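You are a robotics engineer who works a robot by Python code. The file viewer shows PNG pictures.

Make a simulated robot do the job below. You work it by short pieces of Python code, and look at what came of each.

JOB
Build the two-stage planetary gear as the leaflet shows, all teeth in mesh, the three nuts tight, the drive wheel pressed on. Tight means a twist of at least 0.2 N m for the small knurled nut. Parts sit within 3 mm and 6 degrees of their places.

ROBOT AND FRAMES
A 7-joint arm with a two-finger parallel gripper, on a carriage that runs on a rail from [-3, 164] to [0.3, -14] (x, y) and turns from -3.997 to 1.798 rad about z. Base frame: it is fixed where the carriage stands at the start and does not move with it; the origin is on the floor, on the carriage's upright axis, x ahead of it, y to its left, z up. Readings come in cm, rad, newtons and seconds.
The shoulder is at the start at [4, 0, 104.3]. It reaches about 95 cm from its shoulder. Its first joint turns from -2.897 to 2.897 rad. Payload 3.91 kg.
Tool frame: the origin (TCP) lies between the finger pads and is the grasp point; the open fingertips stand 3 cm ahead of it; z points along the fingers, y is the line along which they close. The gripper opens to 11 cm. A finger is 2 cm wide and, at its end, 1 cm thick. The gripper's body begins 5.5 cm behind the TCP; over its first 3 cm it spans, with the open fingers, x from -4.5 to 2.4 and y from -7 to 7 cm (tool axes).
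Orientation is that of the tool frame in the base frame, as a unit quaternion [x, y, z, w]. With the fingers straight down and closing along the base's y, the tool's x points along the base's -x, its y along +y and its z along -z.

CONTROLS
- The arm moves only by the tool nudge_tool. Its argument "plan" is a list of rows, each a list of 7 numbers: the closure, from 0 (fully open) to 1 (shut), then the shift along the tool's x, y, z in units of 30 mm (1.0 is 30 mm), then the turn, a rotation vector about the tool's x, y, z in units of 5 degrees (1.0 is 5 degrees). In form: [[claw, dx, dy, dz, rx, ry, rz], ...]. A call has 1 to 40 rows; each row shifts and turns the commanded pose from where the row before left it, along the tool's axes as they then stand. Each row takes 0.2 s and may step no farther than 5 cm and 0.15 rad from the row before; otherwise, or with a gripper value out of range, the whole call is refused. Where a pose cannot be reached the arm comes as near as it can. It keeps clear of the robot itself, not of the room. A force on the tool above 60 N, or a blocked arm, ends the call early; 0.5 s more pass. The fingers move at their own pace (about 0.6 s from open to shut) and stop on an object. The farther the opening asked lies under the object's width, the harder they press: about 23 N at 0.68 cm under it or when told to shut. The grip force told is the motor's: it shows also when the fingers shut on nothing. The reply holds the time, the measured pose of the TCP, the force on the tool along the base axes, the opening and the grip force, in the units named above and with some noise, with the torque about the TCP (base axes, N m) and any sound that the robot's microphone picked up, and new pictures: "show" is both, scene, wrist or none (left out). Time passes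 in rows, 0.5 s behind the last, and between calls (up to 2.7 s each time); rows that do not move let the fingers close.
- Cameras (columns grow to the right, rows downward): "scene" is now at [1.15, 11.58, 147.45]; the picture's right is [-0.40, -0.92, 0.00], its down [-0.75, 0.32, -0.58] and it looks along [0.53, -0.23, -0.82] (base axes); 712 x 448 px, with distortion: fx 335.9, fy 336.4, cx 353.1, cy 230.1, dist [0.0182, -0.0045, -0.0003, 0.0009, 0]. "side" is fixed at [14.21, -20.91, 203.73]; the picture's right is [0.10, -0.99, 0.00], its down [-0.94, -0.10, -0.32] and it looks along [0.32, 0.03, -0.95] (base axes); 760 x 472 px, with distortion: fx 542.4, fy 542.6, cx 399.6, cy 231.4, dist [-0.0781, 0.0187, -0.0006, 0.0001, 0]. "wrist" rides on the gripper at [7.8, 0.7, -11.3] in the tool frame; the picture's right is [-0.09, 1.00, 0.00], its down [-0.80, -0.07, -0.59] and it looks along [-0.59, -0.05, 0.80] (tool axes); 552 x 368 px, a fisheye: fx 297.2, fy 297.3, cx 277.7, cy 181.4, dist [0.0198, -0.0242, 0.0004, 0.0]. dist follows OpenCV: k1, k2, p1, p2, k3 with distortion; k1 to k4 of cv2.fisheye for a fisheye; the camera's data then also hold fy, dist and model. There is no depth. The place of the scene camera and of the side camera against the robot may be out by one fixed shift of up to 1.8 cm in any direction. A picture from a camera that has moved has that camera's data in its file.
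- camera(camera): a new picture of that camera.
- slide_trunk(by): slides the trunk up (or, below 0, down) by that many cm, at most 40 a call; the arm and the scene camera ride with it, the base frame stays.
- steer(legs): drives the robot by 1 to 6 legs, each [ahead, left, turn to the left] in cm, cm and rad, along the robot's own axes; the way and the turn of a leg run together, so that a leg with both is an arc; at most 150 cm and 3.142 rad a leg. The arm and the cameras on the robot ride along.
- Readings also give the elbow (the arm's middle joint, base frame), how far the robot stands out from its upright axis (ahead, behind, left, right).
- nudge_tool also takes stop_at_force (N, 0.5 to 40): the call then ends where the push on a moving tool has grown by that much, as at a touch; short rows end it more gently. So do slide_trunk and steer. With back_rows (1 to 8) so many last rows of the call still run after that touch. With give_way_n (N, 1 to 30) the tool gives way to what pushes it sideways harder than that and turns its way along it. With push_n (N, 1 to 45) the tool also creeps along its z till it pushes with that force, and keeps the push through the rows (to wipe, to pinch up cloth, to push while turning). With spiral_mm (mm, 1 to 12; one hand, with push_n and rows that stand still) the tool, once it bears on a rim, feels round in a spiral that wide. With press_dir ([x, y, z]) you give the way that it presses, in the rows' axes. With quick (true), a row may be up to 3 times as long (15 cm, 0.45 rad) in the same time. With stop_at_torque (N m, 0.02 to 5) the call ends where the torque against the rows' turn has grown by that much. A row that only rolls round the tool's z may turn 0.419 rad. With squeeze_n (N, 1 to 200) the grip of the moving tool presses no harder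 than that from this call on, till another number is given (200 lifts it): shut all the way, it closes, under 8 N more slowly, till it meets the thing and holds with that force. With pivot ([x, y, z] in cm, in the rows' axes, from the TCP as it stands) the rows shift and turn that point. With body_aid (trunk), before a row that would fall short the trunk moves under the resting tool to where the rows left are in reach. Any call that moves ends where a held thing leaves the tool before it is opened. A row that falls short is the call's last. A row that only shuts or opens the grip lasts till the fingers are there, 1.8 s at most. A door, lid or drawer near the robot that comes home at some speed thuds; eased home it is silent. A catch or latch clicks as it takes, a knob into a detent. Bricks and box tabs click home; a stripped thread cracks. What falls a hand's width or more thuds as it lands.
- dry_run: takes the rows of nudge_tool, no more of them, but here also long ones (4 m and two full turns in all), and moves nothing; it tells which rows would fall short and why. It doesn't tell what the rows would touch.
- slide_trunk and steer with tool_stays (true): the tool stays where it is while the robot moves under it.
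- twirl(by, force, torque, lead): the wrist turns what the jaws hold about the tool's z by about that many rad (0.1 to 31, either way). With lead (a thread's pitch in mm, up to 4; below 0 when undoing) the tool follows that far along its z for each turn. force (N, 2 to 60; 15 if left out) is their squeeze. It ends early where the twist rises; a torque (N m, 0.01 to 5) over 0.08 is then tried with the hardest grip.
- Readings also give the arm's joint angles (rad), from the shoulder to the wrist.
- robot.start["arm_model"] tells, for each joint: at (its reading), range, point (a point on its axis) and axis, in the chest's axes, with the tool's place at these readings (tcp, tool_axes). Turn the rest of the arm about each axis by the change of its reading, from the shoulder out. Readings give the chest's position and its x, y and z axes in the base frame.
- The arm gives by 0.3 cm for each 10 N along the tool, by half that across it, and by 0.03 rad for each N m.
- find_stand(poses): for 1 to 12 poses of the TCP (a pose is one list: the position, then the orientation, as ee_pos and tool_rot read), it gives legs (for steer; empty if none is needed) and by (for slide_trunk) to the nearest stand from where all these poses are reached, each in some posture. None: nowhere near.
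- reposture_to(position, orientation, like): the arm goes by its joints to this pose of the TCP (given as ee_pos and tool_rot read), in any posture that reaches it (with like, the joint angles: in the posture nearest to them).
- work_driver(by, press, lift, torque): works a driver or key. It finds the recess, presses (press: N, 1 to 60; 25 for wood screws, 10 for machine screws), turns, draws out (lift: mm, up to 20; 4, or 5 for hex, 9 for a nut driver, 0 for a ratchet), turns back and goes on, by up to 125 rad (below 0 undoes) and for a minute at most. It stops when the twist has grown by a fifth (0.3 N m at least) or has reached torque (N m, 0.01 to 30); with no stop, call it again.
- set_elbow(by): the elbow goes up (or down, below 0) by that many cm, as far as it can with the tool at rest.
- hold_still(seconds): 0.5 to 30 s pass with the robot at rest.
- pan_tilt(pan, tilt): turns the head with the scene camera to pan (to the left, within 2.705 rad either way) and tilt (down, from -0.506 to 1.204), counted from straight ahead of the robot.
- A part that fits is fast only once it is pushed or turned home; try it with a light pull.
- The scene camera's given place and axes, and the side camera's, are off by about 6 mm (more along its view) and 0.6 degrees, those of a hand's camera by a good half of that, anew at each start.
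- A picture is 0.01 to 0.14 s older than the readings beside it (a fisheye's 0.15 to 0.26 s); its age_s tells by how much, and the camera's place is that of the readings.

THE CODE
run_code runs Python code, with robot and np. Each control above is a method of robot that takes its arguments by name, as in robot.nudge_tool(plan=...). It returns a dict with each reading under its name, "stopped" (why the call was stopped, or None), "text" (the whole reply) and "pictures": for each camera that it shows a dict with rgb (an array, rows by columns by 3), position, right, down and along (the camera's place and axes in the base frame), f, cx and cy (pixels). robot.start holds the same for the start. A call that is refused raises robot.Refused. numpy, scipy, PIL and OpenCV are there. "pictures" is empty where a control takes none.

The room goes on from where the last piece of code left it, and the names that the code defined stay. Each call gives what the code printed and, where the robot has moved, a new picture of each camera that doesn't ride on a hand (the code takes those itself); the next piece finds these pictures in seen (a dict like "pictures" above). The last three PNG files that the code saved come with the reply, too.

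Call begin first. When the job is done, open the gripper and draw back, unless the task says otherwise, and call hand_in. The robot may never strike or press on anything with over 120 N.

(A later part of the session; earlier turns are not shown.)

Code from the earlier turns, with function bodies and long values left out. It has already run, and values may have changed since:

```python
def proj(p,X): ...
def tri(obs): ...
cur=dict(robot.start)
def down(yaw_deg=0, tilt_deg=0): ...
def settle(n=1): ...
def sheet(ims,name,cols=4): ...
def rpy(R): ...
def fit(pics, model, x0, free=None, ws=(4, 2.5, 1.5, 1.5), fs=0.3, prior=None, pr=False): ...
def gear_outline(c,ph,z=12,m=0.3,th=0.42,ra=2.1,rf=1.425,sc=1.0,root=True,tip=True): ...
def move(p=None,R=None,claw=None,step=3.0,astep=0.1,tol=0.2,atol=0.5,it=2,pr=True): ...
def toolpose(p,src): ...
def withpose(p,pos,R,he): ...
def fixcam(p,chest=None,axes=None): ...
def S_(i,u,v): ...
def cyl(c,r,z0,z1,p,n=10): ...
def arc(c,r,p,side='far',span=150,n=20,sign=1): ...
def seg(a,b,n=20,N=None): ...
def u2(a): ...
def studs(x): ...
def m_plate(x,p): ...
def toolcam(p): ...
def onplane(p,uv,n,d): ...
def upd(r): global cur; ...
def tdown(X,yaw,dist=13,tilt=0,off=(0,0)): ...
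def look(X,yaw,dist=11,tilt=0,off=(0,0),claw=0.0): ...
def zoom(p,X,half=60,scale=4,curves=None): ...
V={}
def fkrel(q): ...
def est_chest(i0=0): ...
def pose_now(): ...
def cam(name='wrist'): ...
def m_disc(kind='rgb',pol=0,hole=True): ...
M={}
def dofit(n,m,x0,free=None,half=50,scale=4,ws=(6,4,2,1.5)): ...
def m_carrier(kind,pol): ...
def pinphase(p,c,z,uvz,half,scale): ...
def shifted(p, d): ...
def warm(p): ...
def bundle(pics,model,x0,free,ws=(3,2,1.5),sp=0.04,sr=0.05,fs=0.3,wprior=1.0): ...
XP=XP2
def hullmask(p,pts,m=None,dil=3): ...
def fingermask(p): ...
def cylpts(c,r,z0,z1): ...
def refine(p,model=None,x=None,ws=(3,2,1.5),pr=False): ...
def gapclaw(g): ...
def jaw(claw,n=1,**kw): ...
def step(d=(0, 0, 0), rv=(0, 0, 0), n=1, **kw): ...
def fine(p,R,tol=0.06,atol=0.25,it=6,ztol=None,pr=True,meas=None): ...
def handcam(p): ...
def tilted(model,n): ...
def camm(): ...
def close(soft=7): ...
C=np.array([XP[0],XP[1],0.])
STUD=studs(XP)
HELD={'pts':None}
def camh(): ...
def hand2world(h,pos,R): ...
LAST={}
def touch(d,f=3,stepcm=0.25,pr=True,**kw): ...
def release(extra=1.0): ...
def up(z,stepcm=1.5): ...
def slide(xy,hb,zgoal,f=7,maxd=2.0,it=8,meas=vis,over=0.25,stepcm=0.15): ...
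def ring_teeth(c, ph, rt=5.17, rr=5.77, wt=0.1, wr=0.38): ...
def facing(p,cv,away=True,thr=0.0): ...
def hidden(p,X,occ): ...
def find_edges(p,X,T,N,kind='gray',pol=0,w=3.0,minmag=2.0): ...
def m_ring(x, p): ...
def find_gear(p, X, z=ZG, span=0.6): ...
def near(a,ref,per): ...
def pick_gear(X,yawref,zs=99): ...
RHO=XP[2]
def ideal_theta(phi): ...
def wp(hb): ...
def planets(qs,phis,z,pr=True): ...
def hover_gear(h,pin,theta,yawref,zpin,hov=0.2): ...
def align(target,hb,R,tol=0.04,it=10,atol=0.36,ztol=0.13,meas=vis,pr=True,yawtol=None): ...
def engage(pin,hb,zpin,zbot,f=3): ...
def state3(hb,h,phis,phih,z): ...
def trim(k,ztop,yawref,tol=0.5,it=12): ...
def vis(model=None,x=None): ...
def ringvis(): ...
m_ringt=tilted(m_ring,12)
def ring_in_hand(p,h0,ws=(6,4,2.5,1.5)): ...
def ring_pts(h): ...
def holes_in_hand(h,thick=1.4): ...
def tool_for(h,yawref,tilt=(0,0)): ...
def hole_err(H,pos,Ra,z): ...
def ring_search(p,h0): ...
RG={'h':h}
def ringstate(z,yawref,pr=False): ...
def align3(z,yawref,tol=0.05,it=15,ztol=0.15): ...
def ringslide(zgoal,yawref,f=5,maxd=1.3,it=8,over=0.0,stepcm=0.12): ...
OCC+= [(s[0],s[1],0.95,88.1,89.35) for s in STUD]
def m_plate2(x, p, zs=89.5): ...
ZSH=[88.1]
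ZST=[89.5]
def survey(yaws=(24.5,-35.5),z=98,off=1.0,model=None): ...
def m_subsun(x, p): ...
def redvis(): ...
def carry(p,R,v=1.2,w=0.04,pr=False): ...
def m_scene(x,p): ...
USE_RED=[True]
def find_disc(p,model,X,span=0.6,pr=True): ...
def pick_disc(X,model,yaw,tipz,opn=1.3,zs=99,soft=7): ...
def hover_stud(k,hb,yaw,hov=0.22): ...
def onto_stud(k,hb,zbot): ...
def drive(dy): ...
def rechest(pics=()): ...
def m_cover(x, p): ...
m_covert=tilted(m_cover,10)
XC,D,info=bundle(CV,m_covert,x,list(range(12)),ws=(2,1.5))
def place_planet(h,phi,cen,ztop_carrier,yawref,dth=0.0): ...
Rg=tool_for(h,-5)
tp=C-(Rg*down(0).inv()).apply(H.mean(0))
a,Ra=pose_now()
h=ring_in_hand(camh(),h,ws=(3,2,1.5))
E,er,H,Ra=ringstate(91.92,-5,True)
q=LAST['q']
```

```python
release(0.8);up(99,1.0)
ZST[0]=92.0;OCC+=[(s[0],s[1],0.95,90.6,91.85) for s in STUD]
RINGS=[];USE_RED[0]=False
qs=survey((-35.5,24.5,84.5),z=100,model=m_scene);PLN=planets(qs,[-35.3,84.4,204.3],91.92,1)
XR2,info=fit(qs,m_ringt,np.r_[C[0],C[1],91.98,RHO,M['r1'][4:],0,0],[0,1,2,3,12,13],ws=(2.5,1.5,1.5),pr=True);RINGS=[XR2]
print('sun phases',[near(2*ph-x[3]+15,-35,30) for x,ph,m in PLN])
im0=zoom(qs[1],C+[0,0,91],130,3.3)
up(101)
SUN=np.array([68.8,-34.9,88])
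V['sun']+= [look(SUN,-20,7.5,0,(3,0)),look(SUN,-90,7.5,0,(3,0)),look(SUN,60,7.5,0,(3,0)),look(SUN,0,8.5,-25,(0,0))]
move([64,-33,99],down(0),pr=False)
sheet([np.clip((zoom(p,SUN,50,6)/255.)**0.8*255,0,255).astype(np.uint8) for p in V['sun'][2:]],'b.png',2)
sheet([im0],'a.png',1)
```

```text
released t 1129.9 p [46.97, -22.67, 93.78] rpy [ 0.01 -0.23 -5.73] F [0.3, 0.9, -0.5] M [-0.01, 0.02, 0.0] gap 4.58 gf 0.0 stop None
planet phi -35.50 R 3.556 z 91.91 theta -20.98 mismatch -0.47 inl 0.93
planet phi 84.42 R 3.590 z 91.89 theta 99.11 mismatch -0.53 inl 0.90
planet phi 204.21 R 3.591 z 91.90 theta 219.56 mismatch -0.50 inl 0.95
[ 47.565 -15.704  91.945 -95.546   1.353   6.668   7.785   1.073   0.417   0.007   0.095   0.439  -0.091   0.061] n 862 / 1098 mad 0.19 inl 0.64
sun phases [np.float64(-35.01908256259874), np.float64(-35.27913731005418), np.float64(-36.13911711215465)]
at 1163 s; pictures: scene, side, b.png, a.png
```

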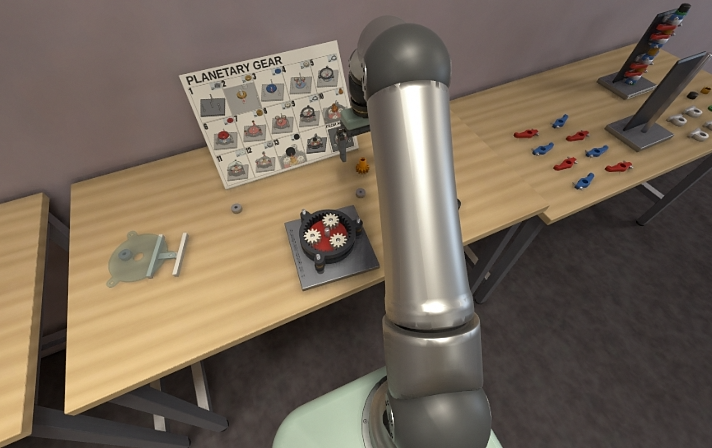

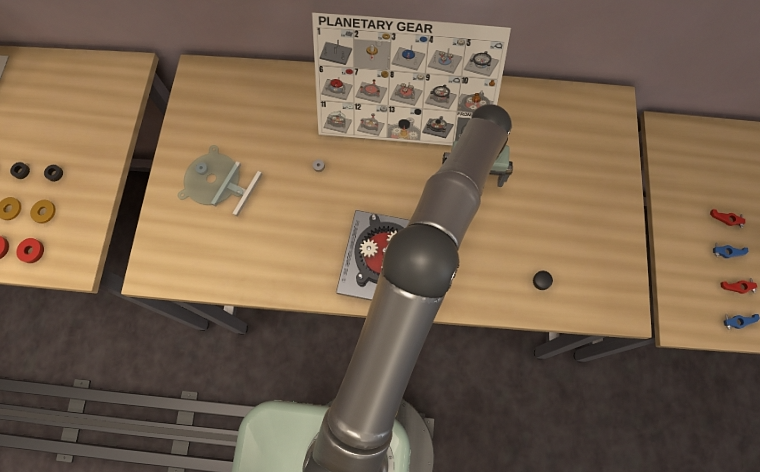

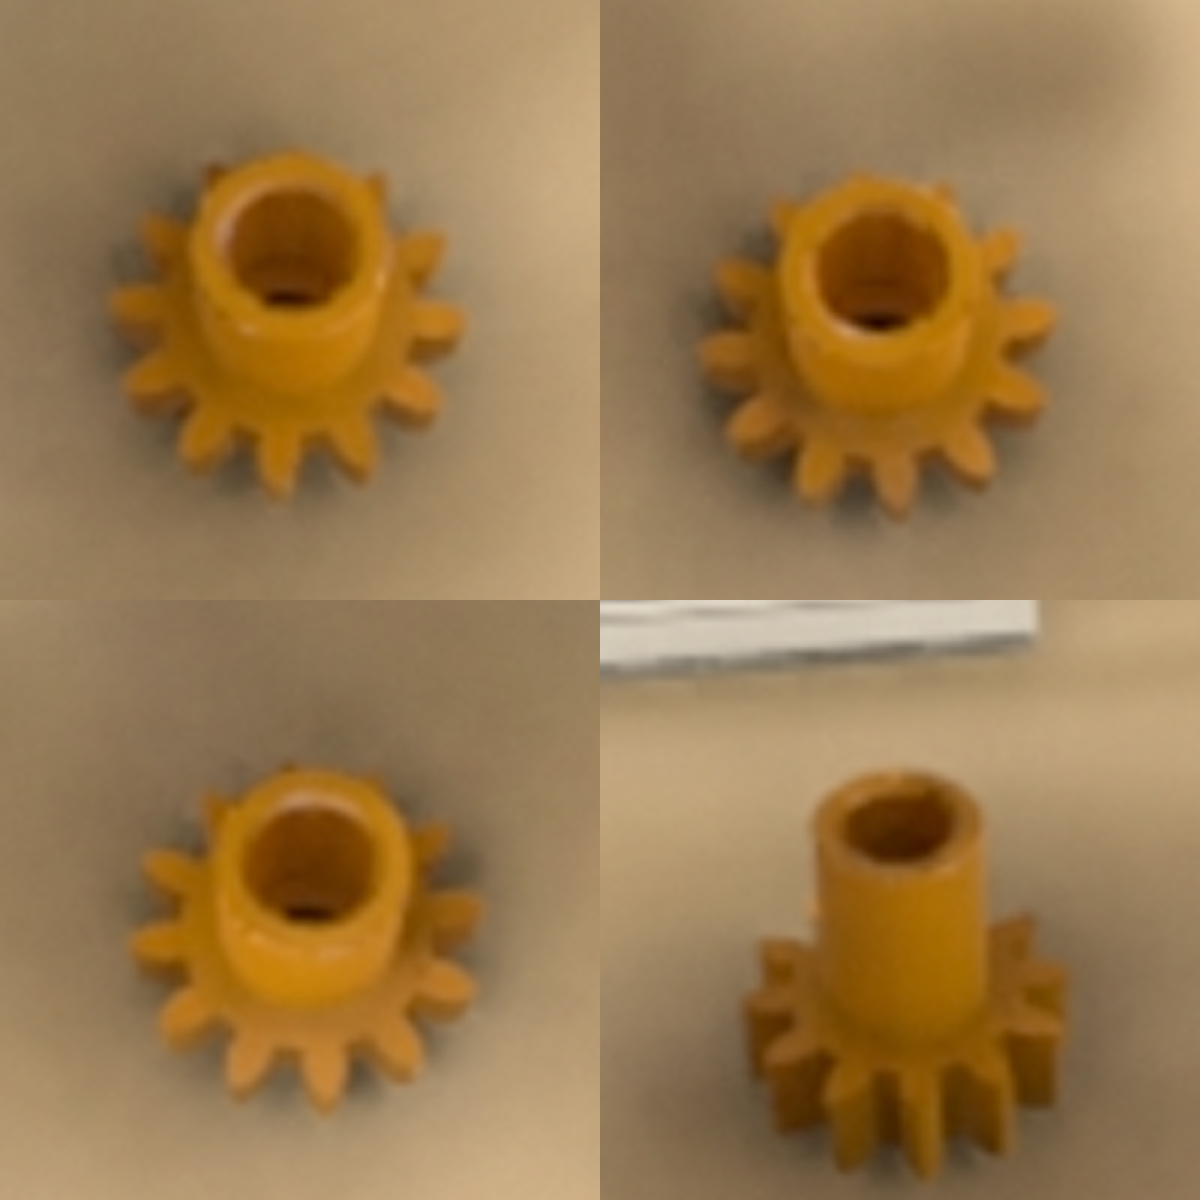

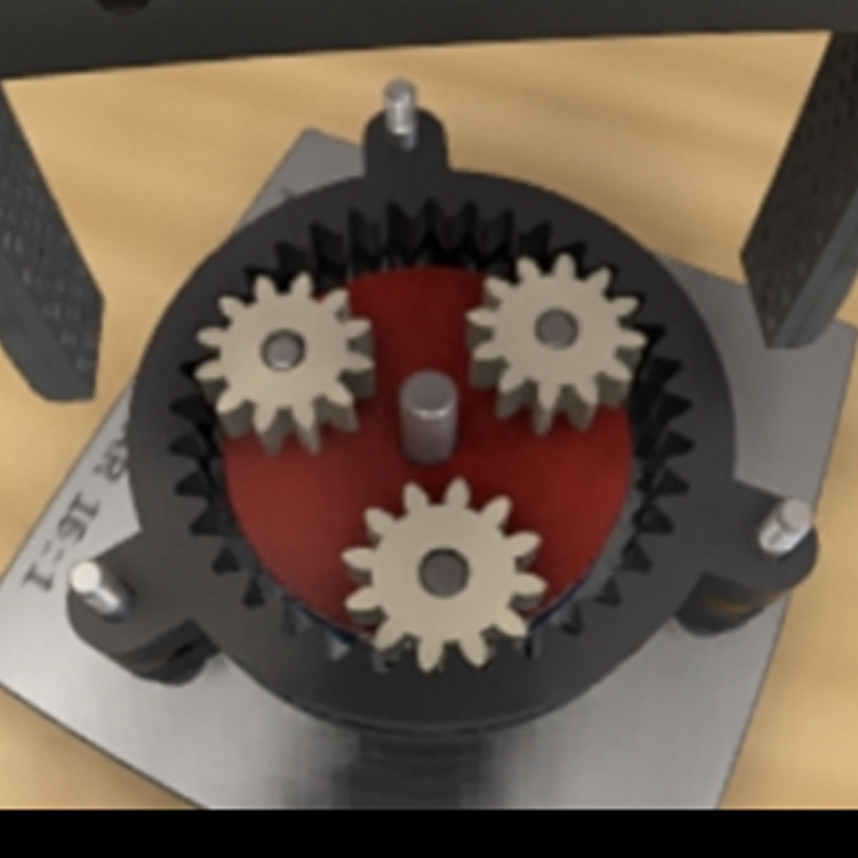

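```python
def m_sun(x,p): # x,y,zbottom,phase,hgear,rhub,htop,rbore
    c=np.array(x[:3]);o=np.array(p['position'])
    X,T,N=gear_outline(c,x[3],th=0.413,ra=2.05,rf=1.44)
    f=((o-X)[:,:2]*N[:,:2]).sum(1)>0
    X=X+(~f)[:,None]*np.array([0,0,x[4]])
    top=c+[0,0,x[6]]
    return [(X,T,N,'b',-1),(*cyl(c,x[5],c[2]+x[4]+1.2,c[2]+x[6]-0.1,p,10),'b',-1),(*arc(top,x[5]-0.03,p,'far',170,20),'b',-1),(*arc(top,x[7],p,'near',200,20,-1),'r',1)]
def sunfit(pics,x,free,ws=(3,2,1.5)):
    global find_edges
    old=find_edges
    def fe(p,X,T,N,kind='gray',pol=0,w=3.0,minmag=2.0): return old(p,X,T,N,kind,pol,w,7.0)
    find_edges=fe
    try: return fit(pics,m_sun,x,free,ws=ws,pr=True)
    finally: find_edges=old
Vs=V['sun'][2:]
b,_=tri([(Vs[0],proj(Vs[0],SUN)[0]+(np.array([300,300])-[292,248])/6),(Vs[1],proj(Vs[1],SUN)[0]+(np.array([300,300])-[282,268])/6),(Vs[2],proj(Vs[2],SUN)[0]+(np.array([300,300])-[312,262])/6),(Vs[3],proj(Vs[3],SUN)[0]+(np.array([300,300])-[298,222])/6)]);print(b,_)
best=None
for ph in range(0,30,5):
    x,info=sunfit(Vs,[b[0],b[1],85.03,ph,1.4,1.0,b[2]-85.03,0.68],[0,1,3])
    if best is None or info['inl']>best[0]: best=(info['inl'],x)
XSN,info=sunfit(Vs,best[1],list(range(8)))
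sheet([zoom(p,SUN,50,6,m_sun(XSN,p)) for p in Vs],'a.png',2)
```

```text
[ 68.988 -34.917  89.104] [array([-0.6, -1.1]), array([-0. , -0.6]), array([-1.1, -0.1]), array([0.2, 0.6])]
[ 68.978 -34.909  85.03    3.049   1.4     1.      4.074   0.68 ] n 381 / 720 mad 0.66 inl 0.20
[ 68.976 -34.907  85.03    3.139   1.4     1.      4.074   0.68 ] n 371 / 720 mad 0.65 inl 0.20
[ 68.975 -34.908  85.03    3.259   1.4     1.      4.074   0.68 ] n 364 / 720 mad 0.65 inl 0.20
[ 68.957 -34.908  85.03   15.974   1.4     1.      4.074   0.68 ] n 177 / 720 mad 0.59 inl 0.11
[ 68.963 -34.91   85.03   28.031   1.4     1.      4.074   0.68 ] n 253 / 720 mad 0.57 inl 0.16
[ 68.966 -34.915  85.03   32.142   1.4     1.      4.074   0.68 ] n 364 / 720 mad 0.63 inl 0.20
[ 69.037 -34.938  84.947   2.237   1.274   0.986   4.023   0.63 ] n 388 / 720 mad 0.41 inl 0.31
at 1163 s; pictures: a.png
```

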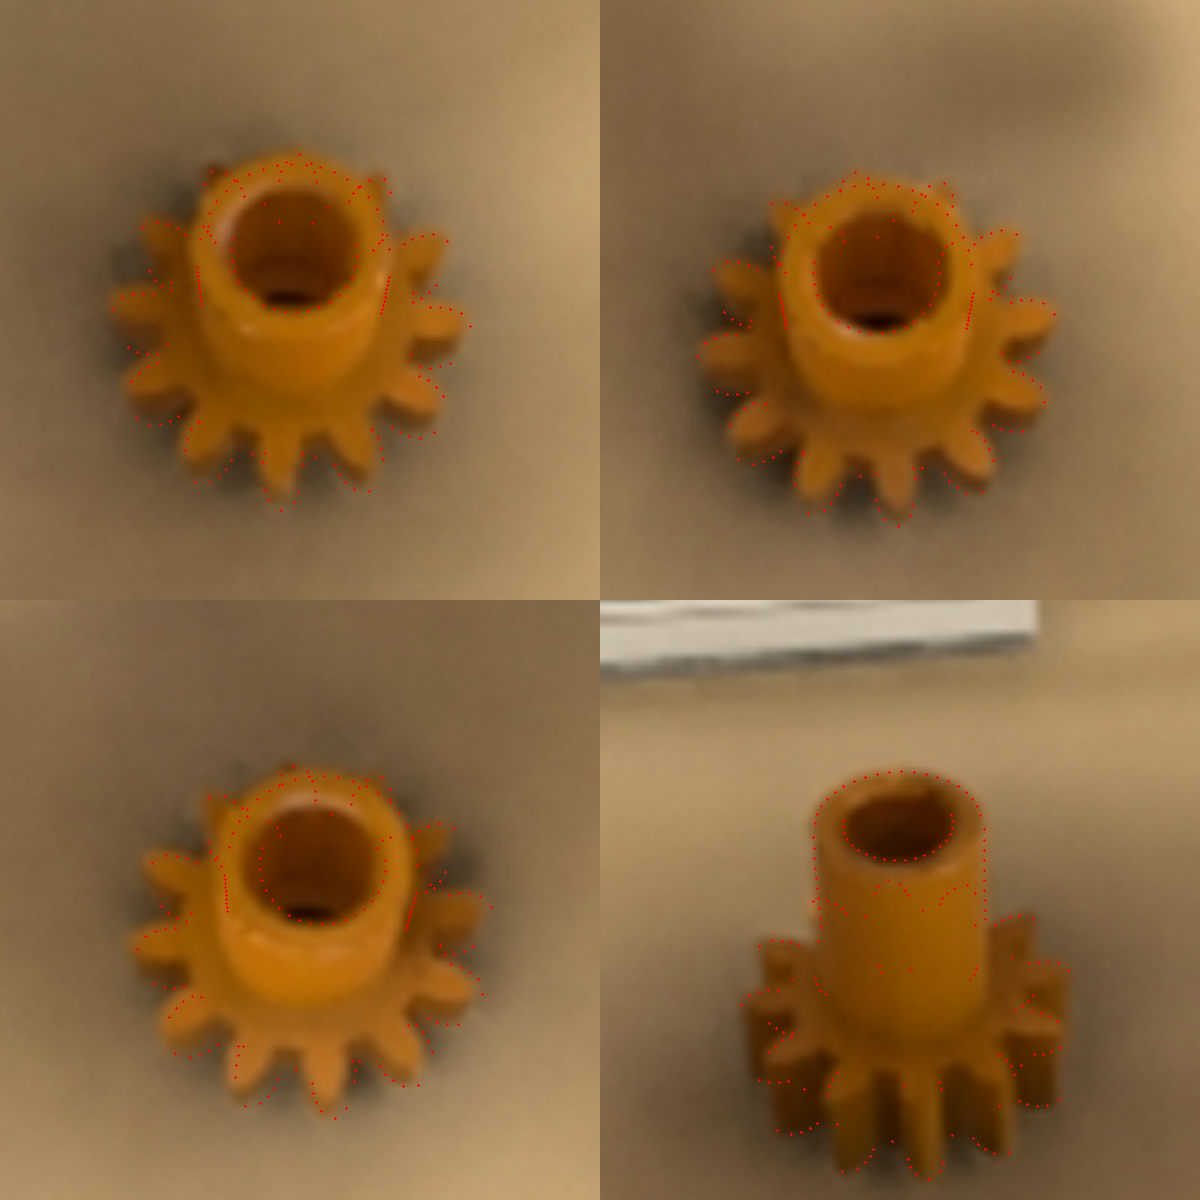

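```python
rechest(Vs)
def m_sun(x,p): # x,y,zbottom,phase,hgear,rhub,htop,rbore
    c=np.array(x[:3]);o=np.array(p['position']);top=c+[0,0,x[6]]
    X,T,N=gear_outline(c+[0,0,x[4]],x[3],th=0.413,ra=2.04,rf=1.44)
    d=o[:2]-c[:2];a0=np.degrees(np.arctan2(d[1],d[0]))
    ang=np.repeat(np.round(x[3]/3)*3*0+30*np.arange(12),10)+SUNREF[0]
    k=np.abs(near(ang-a0,0,360))<125
    return [(X[k],T[k],N[k],'rb',1),(*cyl(c,x[5],c[2]+x[6]-0.9,c[2]+x[6]-0.1,p,6),'rb',1),(*arc(top,x[5]-0.03,p,'far',170,20),'rb',1),(*arc(top,x[7],p,'near',300,24,-1),'r',1)]
SUNREF=[2.5]
class Fix:
    def __init__(s,m,x,p): s.m=m
def m_sunf(x,p):
    # keep the point set fixed per picture
    c=np.array(x[:3]);top=c+[0,0,x[6]]
    if 'sunk' not in p:
        d=np.array(p['position'])[:2]-c[:2];a0=np.degrees(np.arctan2(d[1],d[0]));ang=np.repeat(30*np.arange(12),10)+x[3]
        p['sunk']=np.abs(near(ang-a0,0,360))<125
    k=p['sunk'];X,T,N=gear_outline(c+[0,0,x[4]],x[3],th=0.413,ra=2.04,rf=1.44)
    return [(X[k],T[k],N[k],'rb',1),(*cyl(c,x[5],c[2]+x[6]-0.9,c[2]+x[6]-0.1,p,6),'rb',1),(*arc(top,x[5]-0.03,p,'far',170,20),'rb',1),(*arc(top,x[7],p,'near',300,24,-1),'r',1)]
x0=[68.99,-34.92,85.03,2.5,1.4,1.0,4.05,0.66]
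for p in Vs: p.pop('sunk',None);m_sunf(x0,p)
XSN,D,info=bundle(Vs,m_sunf,x0,[0,1,3,4,5,6,7],ws=(3,2,1.5),sp=0.06);print(XSN,info);print(D)
sheet([zoom(shifted(p,d),SUN,50,6,m_sunf(XSN,p)) for p,d in zip(Vs,D)],'a.png',2)
```

```text
239 from ee [  0.263 -13.712 113.299] [0.067 0.076 0.073] chest read [  0.295 -13.735 113.309] [0.041 0.011 0.063] rot [ 0.019 -0.002 -0.008] [0.07  0.088 0.087] yaw [-0.     0.    -0.007]
[ 69.03  -34.93   85.03    1.594   1.249   1.017   3.954   0.641] {'mad': np.float64(0.21137364030345027), 'n': 553}
[[-0.073  0.011 -0.014 -0.     0.007  0.001]
 [ 0.017  0.024 -0.003  0.     0.001 -0.001]
 [ 0.051 -0.05   0.003 -0.005 -0.004  0.002]
 [ 0.005  0.015  0.014  0.001 -0.001  0.002]]
at 1163 s; pictures: a.png
```

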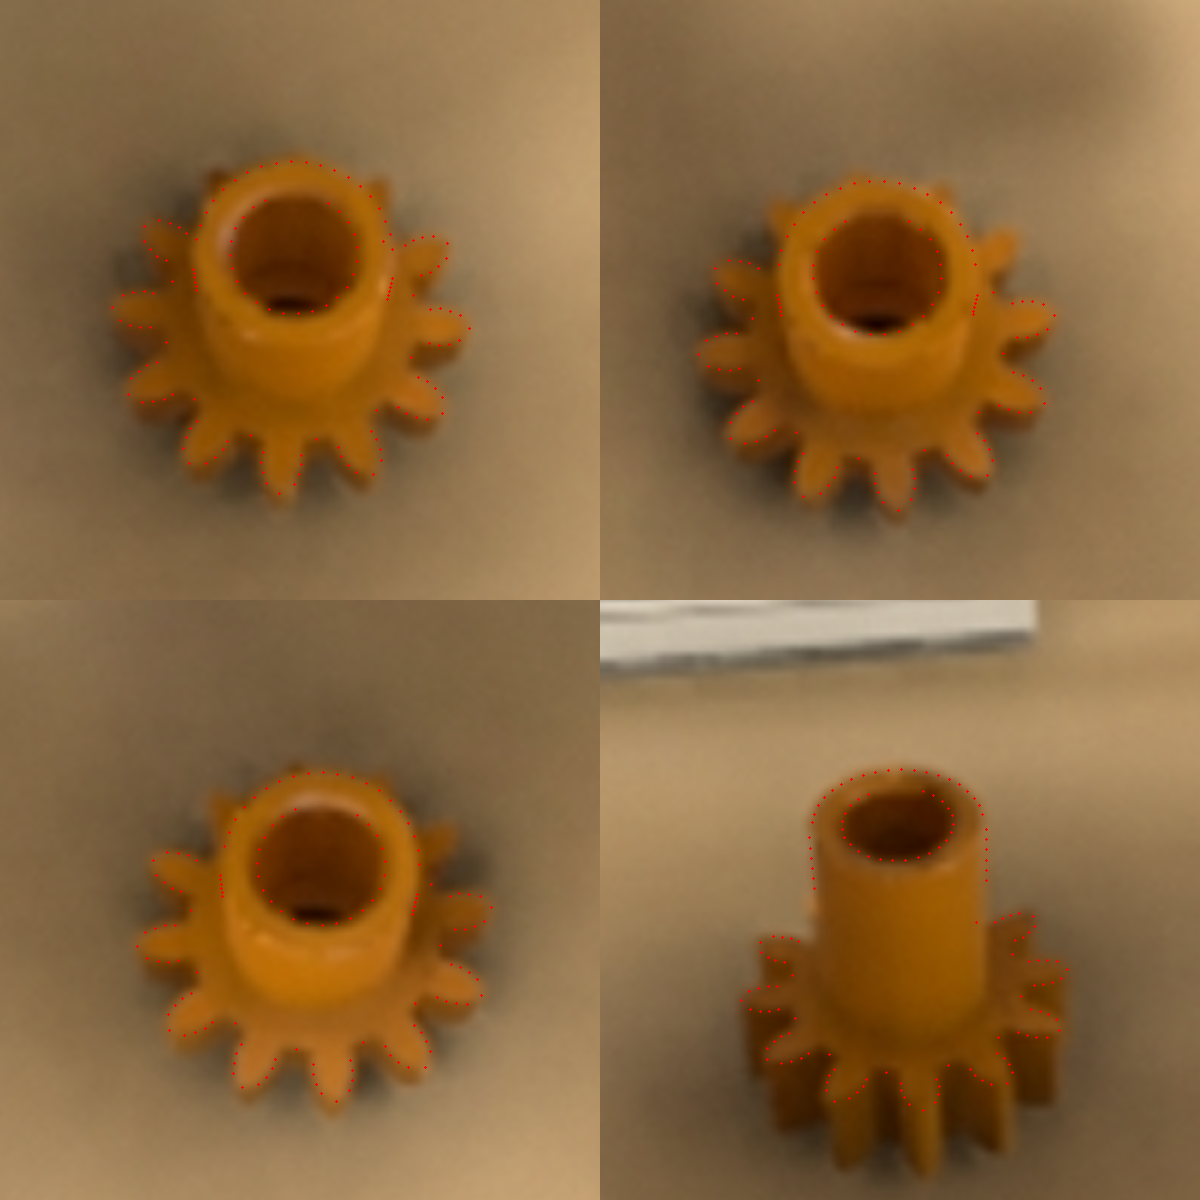

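```python
X=XSN.copy();yaw=-28.4
move([X[0],X[1],97],down(yaw),claw=gapclaw(3.6),pr=False)
move([X[0],X[1],93.0],down(yaw),pr=False)
p=camh();X,info=fit(p,m_sunf,X,[0,1,3],pr=True)
def sunvis():
    p=camh();m_sunf(X,p);q=refine(p,m_sunf,X,ws=(3,1.5));LAST['q']=q;return q['tp'],q['tR']
fine([X[0],X[1],92.5],down(yaw),0.08,0.4,it=3)
r=touch([0,0,89.85-pose_now()[0][2]],3,0.2)
e,er=align(np.array([X[0],X[1],86.85]),np.array([0,0.02,-3.0]),down(yaw),tol=0.07,meas=sunvis,it=4)
close();zp=pose_now()[0][2]
step([0,0,4],n=6);settle(2)
p=camh();q=handcam(p);h0=np.r_[0,0.02,85.03-zp,X[3]-yaw,X[4:]]
h,info=fit(q,m_sunf,h0,[0,1,3],pr=True)
h2,info=fit(q,m_sunf,h,[0,1,2,3],pr=True)
h3,info=fit(q,tilted(m_sunf,8),np.r_[h,0,0],[0,1,3,8,9],pr=True)
sheet([zoom(q,h[:3]+[0,0,2],70,6,m_sunf(h,q))],'a.png',1)
```

```text
[ 69.125 -34.932  85.03    1.602   1.249   1.017   3.954   0.641] n 133 / 136 mad 0.29 inl 0.72
fine 2 err [ 0.054 -0.005 -0.096] [-0.215  0.001 -0.058] F [-0.4, -0.4, 0.4]
touch [ 69.12 -34.92  89.64] F [0.3, 0.5, -0.4] M [0.03, 0.01, 0.03] gap 3.64 |  | []
 al 0 [-0.053  0.003  0.142] [-0.208  0.014 -0.006] [0.3, 0.5, -0.4]
 al 1 [0.031 0.067 0.102] [-0.242 -0.022 -0.032] [0.2, -1.3, 0.8]
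 al 2 [-0.005 -0.044  0.098] [-0.25  -0.026 -0.006] [-0.4, 0.6, 0.0]
closed t 1178.0 p [69.01, -34.98, 89.72] rpy [  0.11   0.03 -28.38] F [1.1, 0.0, -0.4] M [0.02, -0.03, 0.01] gap 1.93 gf 23.5 stop None
[-0.036  0.024 -4.704 30.447  1.249  1.017  3.954  0.641] n 63 / 136 mad 0.33 inl 0.32
[ 0.032  0.021 -4.81  30.718  1.249  1.017  3.954  0.641] n 61 / 136 mad 0.25 inl 0.33
[ 0.037  0.104 -4.704 32.369  1.249  1.017  3.954  0.641  1.206 -1.169] n 61 / 136 mad 0.28 inl 0.35
at 1180 s; pictures: scene, side, a.png
```

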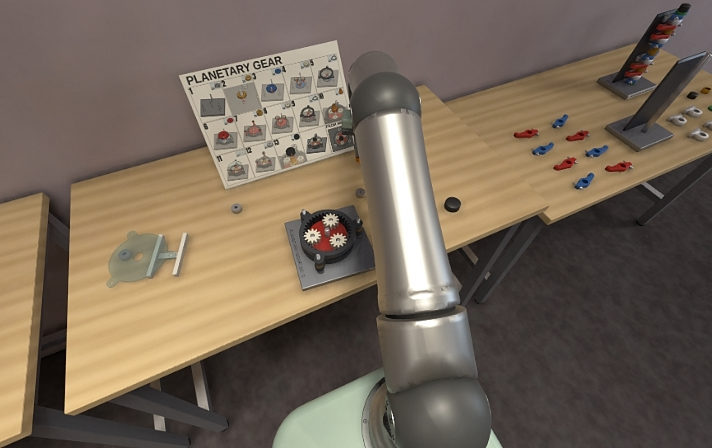

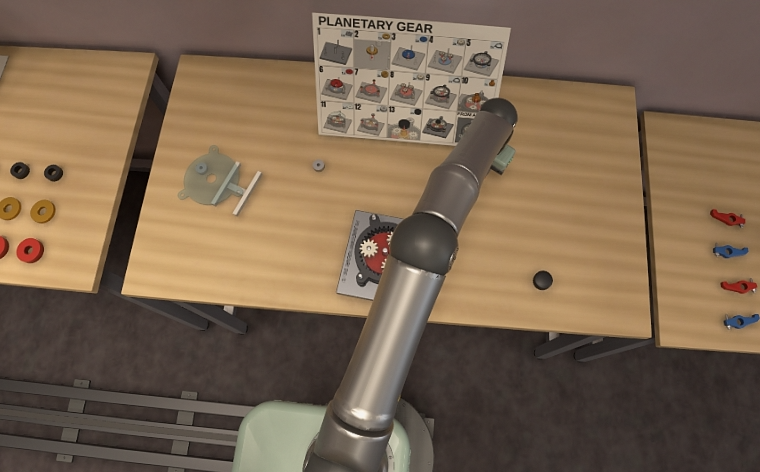

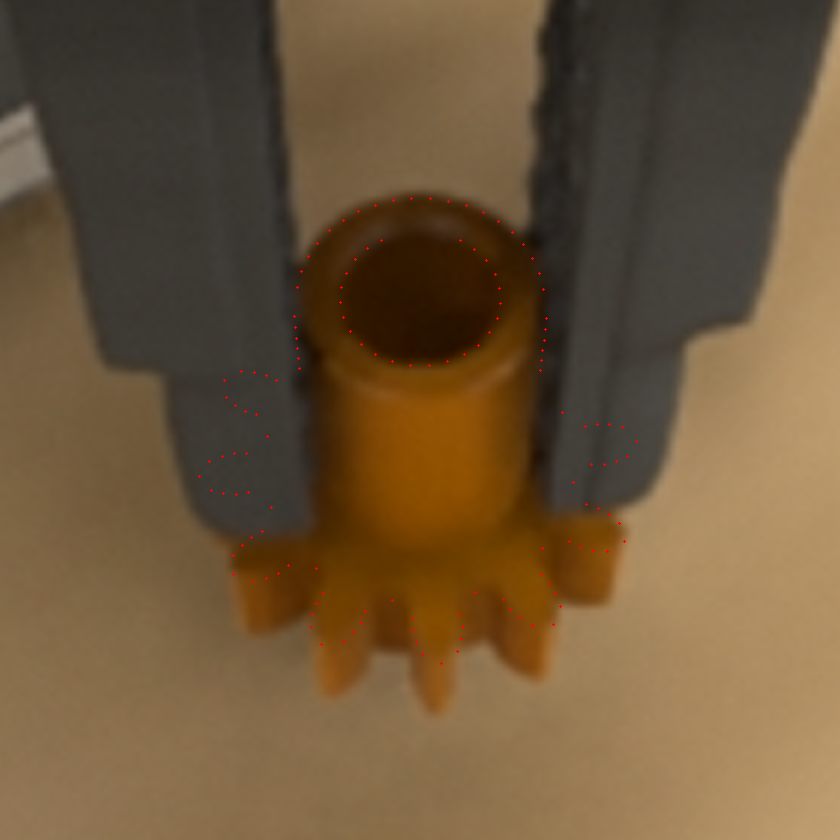

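```python
def m_sunh(x,p):
    c=np.array(x[:3]);top=c+[0,0,4.0]
    X,T,N=gear_outline([0,0,0],x[3],th=0.413,ra=2.05,rf=1.44);X0,T0,N0=gear_outline([0,0,0],30,th=0.413,ra=2.05,rf=1.44)
    k=(X0[:,0]<-0.7)&(N0[:,0]<-0.05)
    X=X[k]+c
    tips=[]
    return [(X,T[k],N[k],'b',-1),(*arc(top,0.97,p,'far',150,20),'b',-1),(*arc(top,0.66,p,'near',200,20,-1),'r',1)]
ha,info=fit(q,m_sunh,[0,0.02,-4.72,30],[0,1,3],ws=(3,2,1.5),pr=True)
hb2,info=fit(q,m_sunh,ha,[0,1,2,3],ws=(2,1.5),pr=True)
im0=zoom(q,h[:3]+[0,0,2],70,6,m_sunh(ha,q))
h=(ha+hb2)/2;hb=h[:3].copy();print(h)
HELD['pts']=[cylpts(h,2.1,h[2],h[2]+1.4),cylpts(h,1.05,h[2],h[2]+4.05)]
yawp=near(-35.5-h[3],24.5,30);print(yawp)
up(101);carry([C[0],C[1],101],down(yawp),v=1.5);carry([C[0],C[1],98.3],down(yawp))
e,er=align(C+[0,0,XP[9]+0.25],hb,down(yawp),yawtol=0.3)
sheet([im0,zoom(LAST['q'],C+[0,0,93],140,3,m_scene(XP,LAST['q']))],'a.png',2)
```

```text
[-0.015  0.022 -4.72  30.22 ] n 58 / 69 mad 0.21 inl 0.67
[-0.034  0.025 -4.682 30.269] n 58 / 69 mad 0.22 inl 0.67
[-0.024  0.023 -4.701 30.245]
24.255416640499462
 al 0 [ 0.174  0.073 -0.607] [-0.014  0.074  0.138] [-0.3, 0.3, -0.2]
 al 1 [-0.028 -0.015  0.077] [0.004 0.211 0.14 ] [-0.9, 0.1, -0.9]
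at 1189 s; pictures: scene, side, a.png
```

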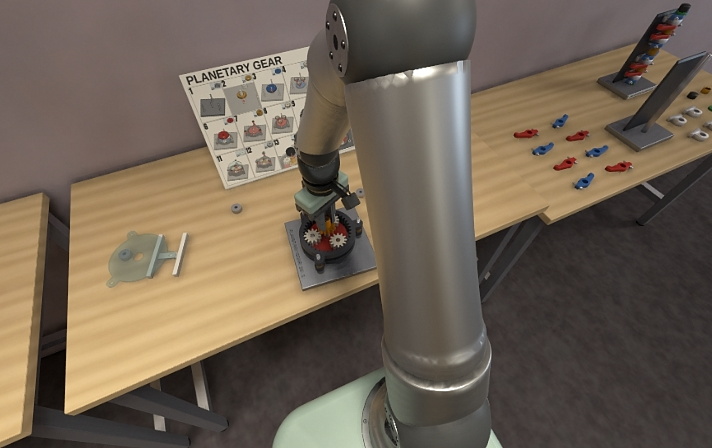

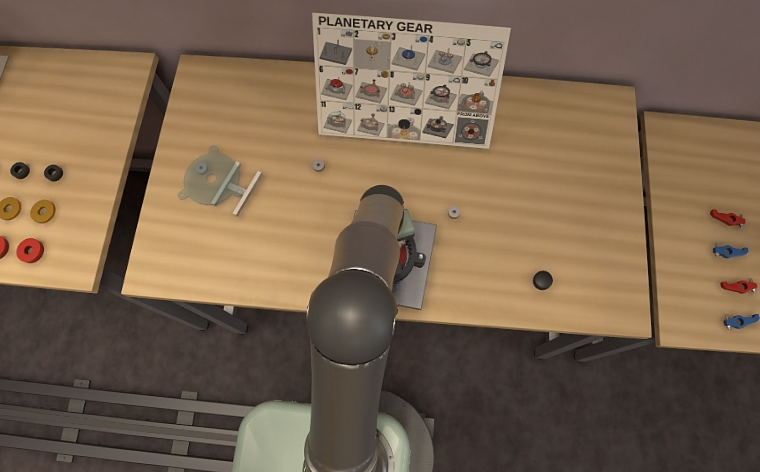

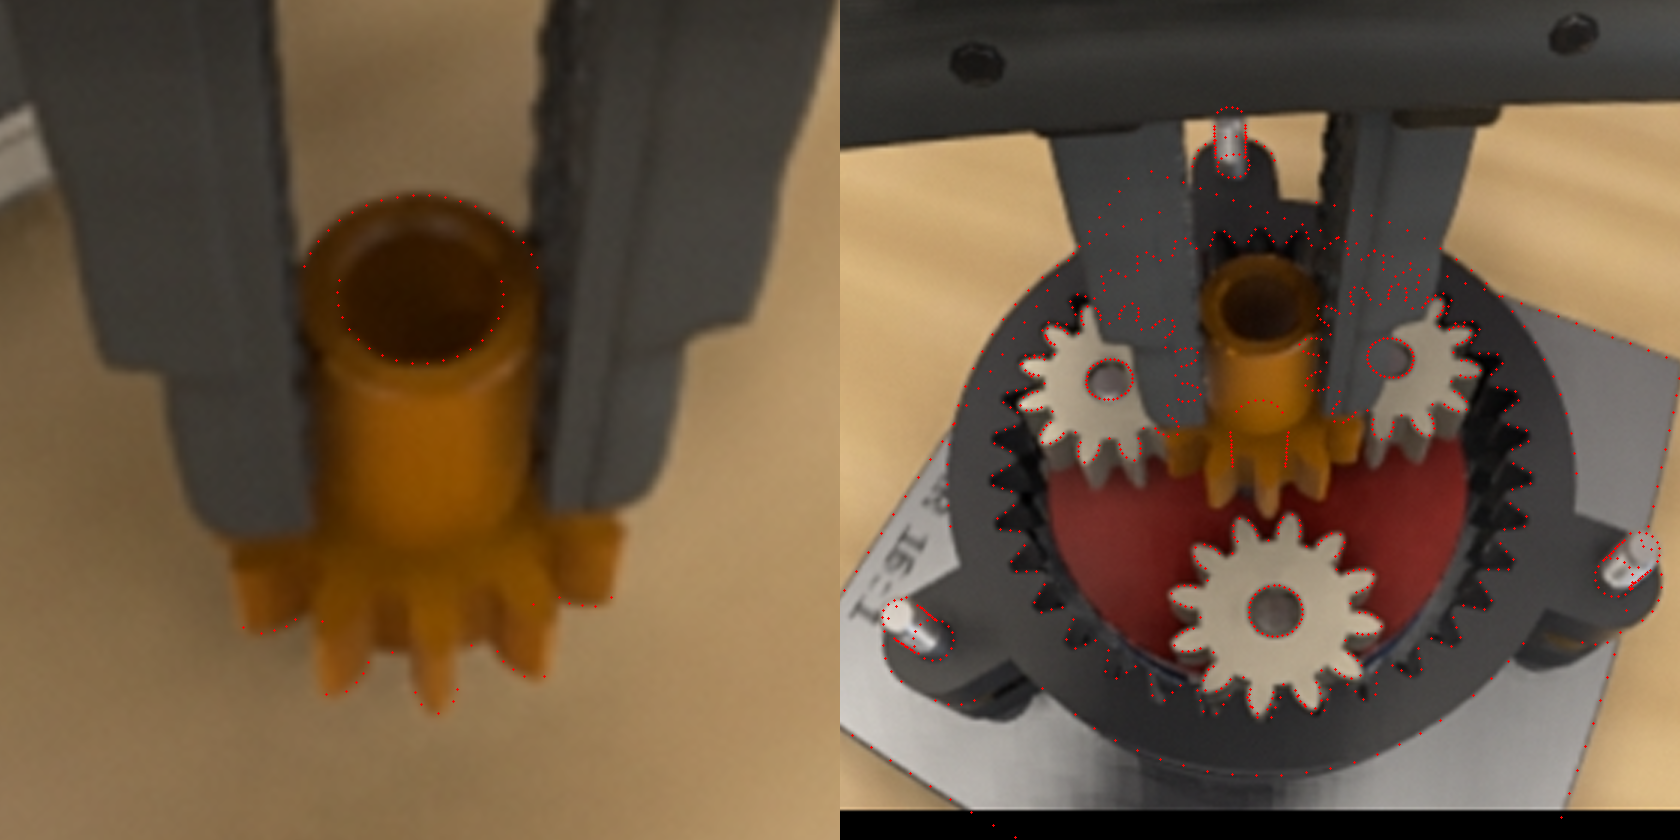

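```python
r=touch([0,0,-0.75],3,0.07);settle(3);w=wp(hb);print(w-C,cur['mean force'])
if w[2]<92.55:
    e,er=align(C+[-0.01,0,92.12],hb,down(yawp),tol=0.04,yawtol=0.35,it=5)
    r=touch([0,0,-0.7],3.5,0.06);settle(3);w=wp(hb);print(w-C,cur['mean force'])
    if w[2]<91.7:
        ok=slide(C,hb,90.52,f=5,over=0.15,maxd=1.5,stepcm=0.08,it=4);print(ok)
sheet([zoom(LAST['q'],C+[0,0,92],140,4)],'a.png',1)
```

```text
touch [ 47.52 -15.64  96.98] F [-0.6, 0.3, -0.8] M [0.02, -0.05, 0.04] gap 1.93 |  | []
[ 0.024  0.015 92.325] [0.05, 0.13, -0.23]
 al 0 [-0.028 -0.02  -0.201] [-0.009  0.145  0.16 ] [-0.2, -0.1, -0.3]
 al 1 [-0.056 -0.069 -0.191] [0.061 0.14  0.153] [0.3, -0.3, -1.4]
 al 2 [-0.054 -0.074 -0.08 ] [0.023 0.176 0.117] [0.9, -0.5, -1.1]
 al 3 [-0.005 -0.036  0.026] [-0.004  0.33   0.107] [2.3, 1.4, -0.1]
touch [ 47.48 -15.62  96.11] F [0.2, -0.1, -0.3] M [0.01, 0.03, -0.03] gap 1.93 |  | []
[ 0.014 -0.008 91.48 ] [0.16, 0.15, -0.13]
 sl 0 err [-0.003 -0.    -0.961] F [0.16, 0.15, -0.13]
touch [ 47.53 -15.62  95.14] F [0.7, -0.3, -0.4] M [-0.02, -0.01, 0.0] gap 1.93 | stopped in row 14: the force on the tool changed by as much  | []
 sl 1 err [-0.008 -0.025  0.045] F [1.93, -0.77, 0.42]
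True
at 1202 s; pictures: scene, side, a.png
```

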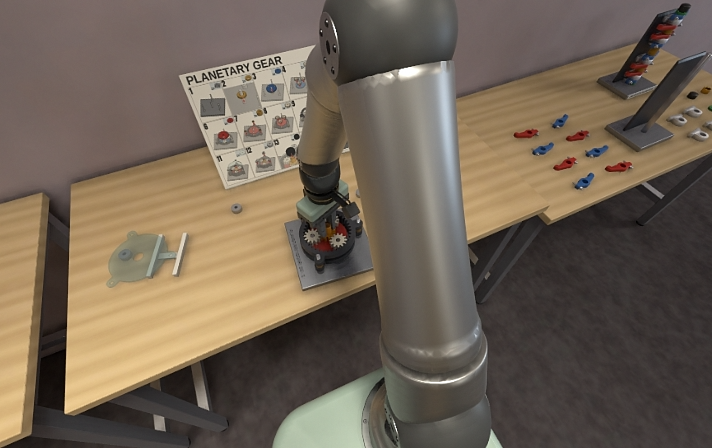

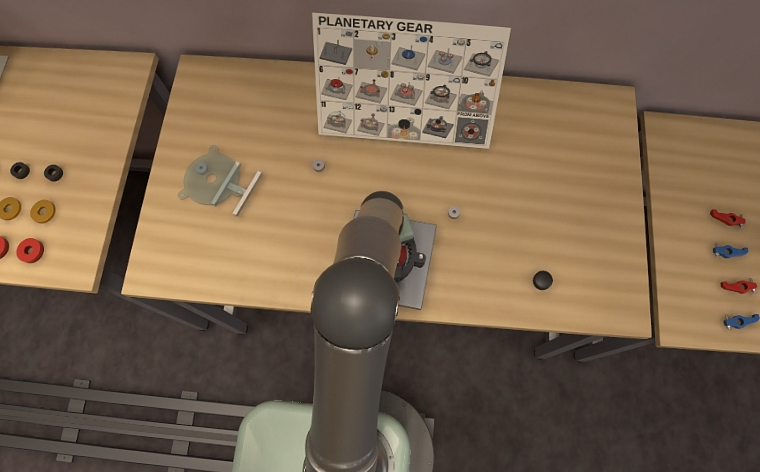

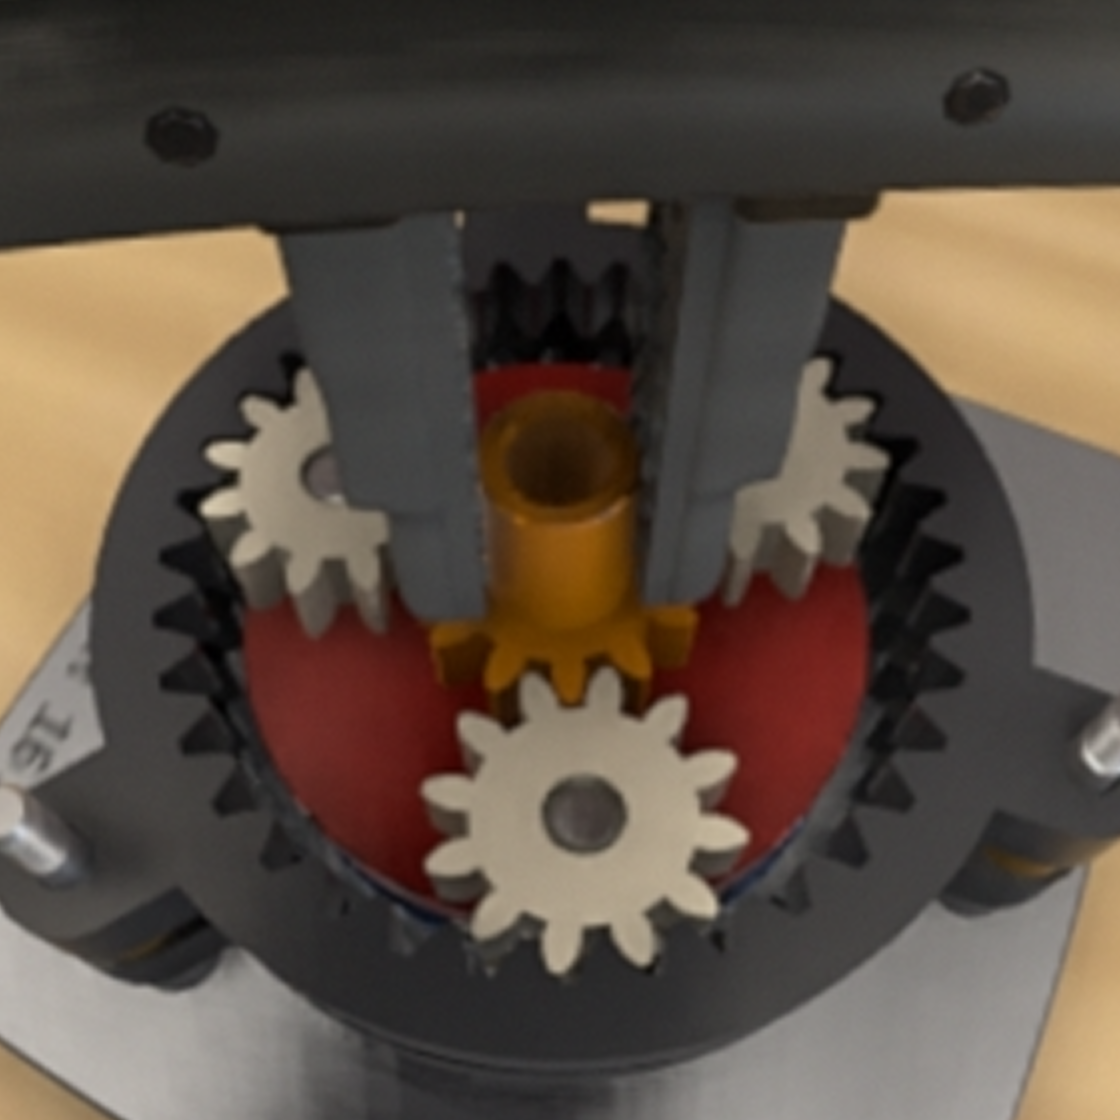

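```python
release(1.0);up(101)
ZSH[0]=99;OCC+=[(C[0],C[1],0.95,91.9,94.5)]
qs=survey((24.5,-35.5),z=101.5,model=m_scene);PLN=planets(qs,[-35.3,84.4,204.3],91.92,1)
x0=XSN.copy();x0[:4]=[C[0],C[1],90.52,-35.5]
for q in qs: q.pop('sunk',None)
XS2,info=fit(qs,m_sunf,x0,[0,1,2,3],pr=True)
sheet([zoom(q,C+[0,0,92],120,3.6) for q in qs],'a.png',2)
move([50,-8,104],down(0))
drive(27.5)
CV=[look(XC[:3],8,13,0,(1,0)),look(XC[:3],70,13,0,(1,0)),look(XC[:3],8,13,-30)]
rechest(CV)
XC,D,info=bundle(CV,m_covert,XC,[0,1,2,3,10,11],ws=(3,2,1.5));print(XC,info,D)
```

```text
released t 1202.7 p [47.4, -15.62, 95.1] rpy [ 0.14  0.09 24.01] F [-0.6, -0.3, -0.1] M [0.01, 0.03, -0.01] gap 2.89 gf 0.0 stop None
planet phi -35.50 R 3.559 z 91.90 theta -21.12 mismatch -0.59 inl 0.88
planet phi 84.44 R 3.593 z 91.89 theta 99.13 mismatch -0.48 inl 0.90
planet phi 204.16 R 3.589 z 91.91 theta 219.56 mismatch -0.60 inl 0.93
[ 47.508 -15.641  90.596 -35.862   1.249   1.017   3.954   0.641] n 275 / 282 mad 0.25 inl 0.73
 t 1209.9 p [49.95, -7.85, 104.02] rpy [ 0.11  0.11 -0.11] F [0.3, 0.5, -0.1] M [-0.01, 0.02, 0.0] gap 11.0 gf 0.0 stop None
drive t 1212.1 p [49.35, 20.48, 104.06] rpy [0.11 0.11 0.34] F [-0.6, 0.1, -0.8] M [-0.04, 0.0, 0.02] gap 11.0 gf 0.1 stop None
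[-0.39, 14.53, -0.004] [-0.2, 14.52, 113.2] [[1.0, -0.0053, -0.0001], [0.0053, 1.0, -0.0001], [0.0001, 0.0001, 1.0]]
9 from ee [ -0.305  14.586 113.274] [0.037 0.072 0.051] chest read [ -0.321  14.576 113.222] [0.086 0.014 0.02 ] rot [0.015 0.028 0.001] [0.079 0.071 0.081] yaw [ 0.    -0.    -0.005]
[62.726 27.834 86.9    8.264  0.57   6.696  7.796  1.091  0.435  1.192 -1.277  0.543] {'mad': np.float64(0.14712915096591322), 'n': 630} [[-0.008  0.031 -0.004  0.014  0.001 -0.001]
 [ 0.02  -0.03  -0.005 -0.01  -0.003 -0.009]
 [-0.013 -0.001  0.009 -0.004 -0.001  0.011]]
at 1223 s; pictures: scene, side, a.png
```

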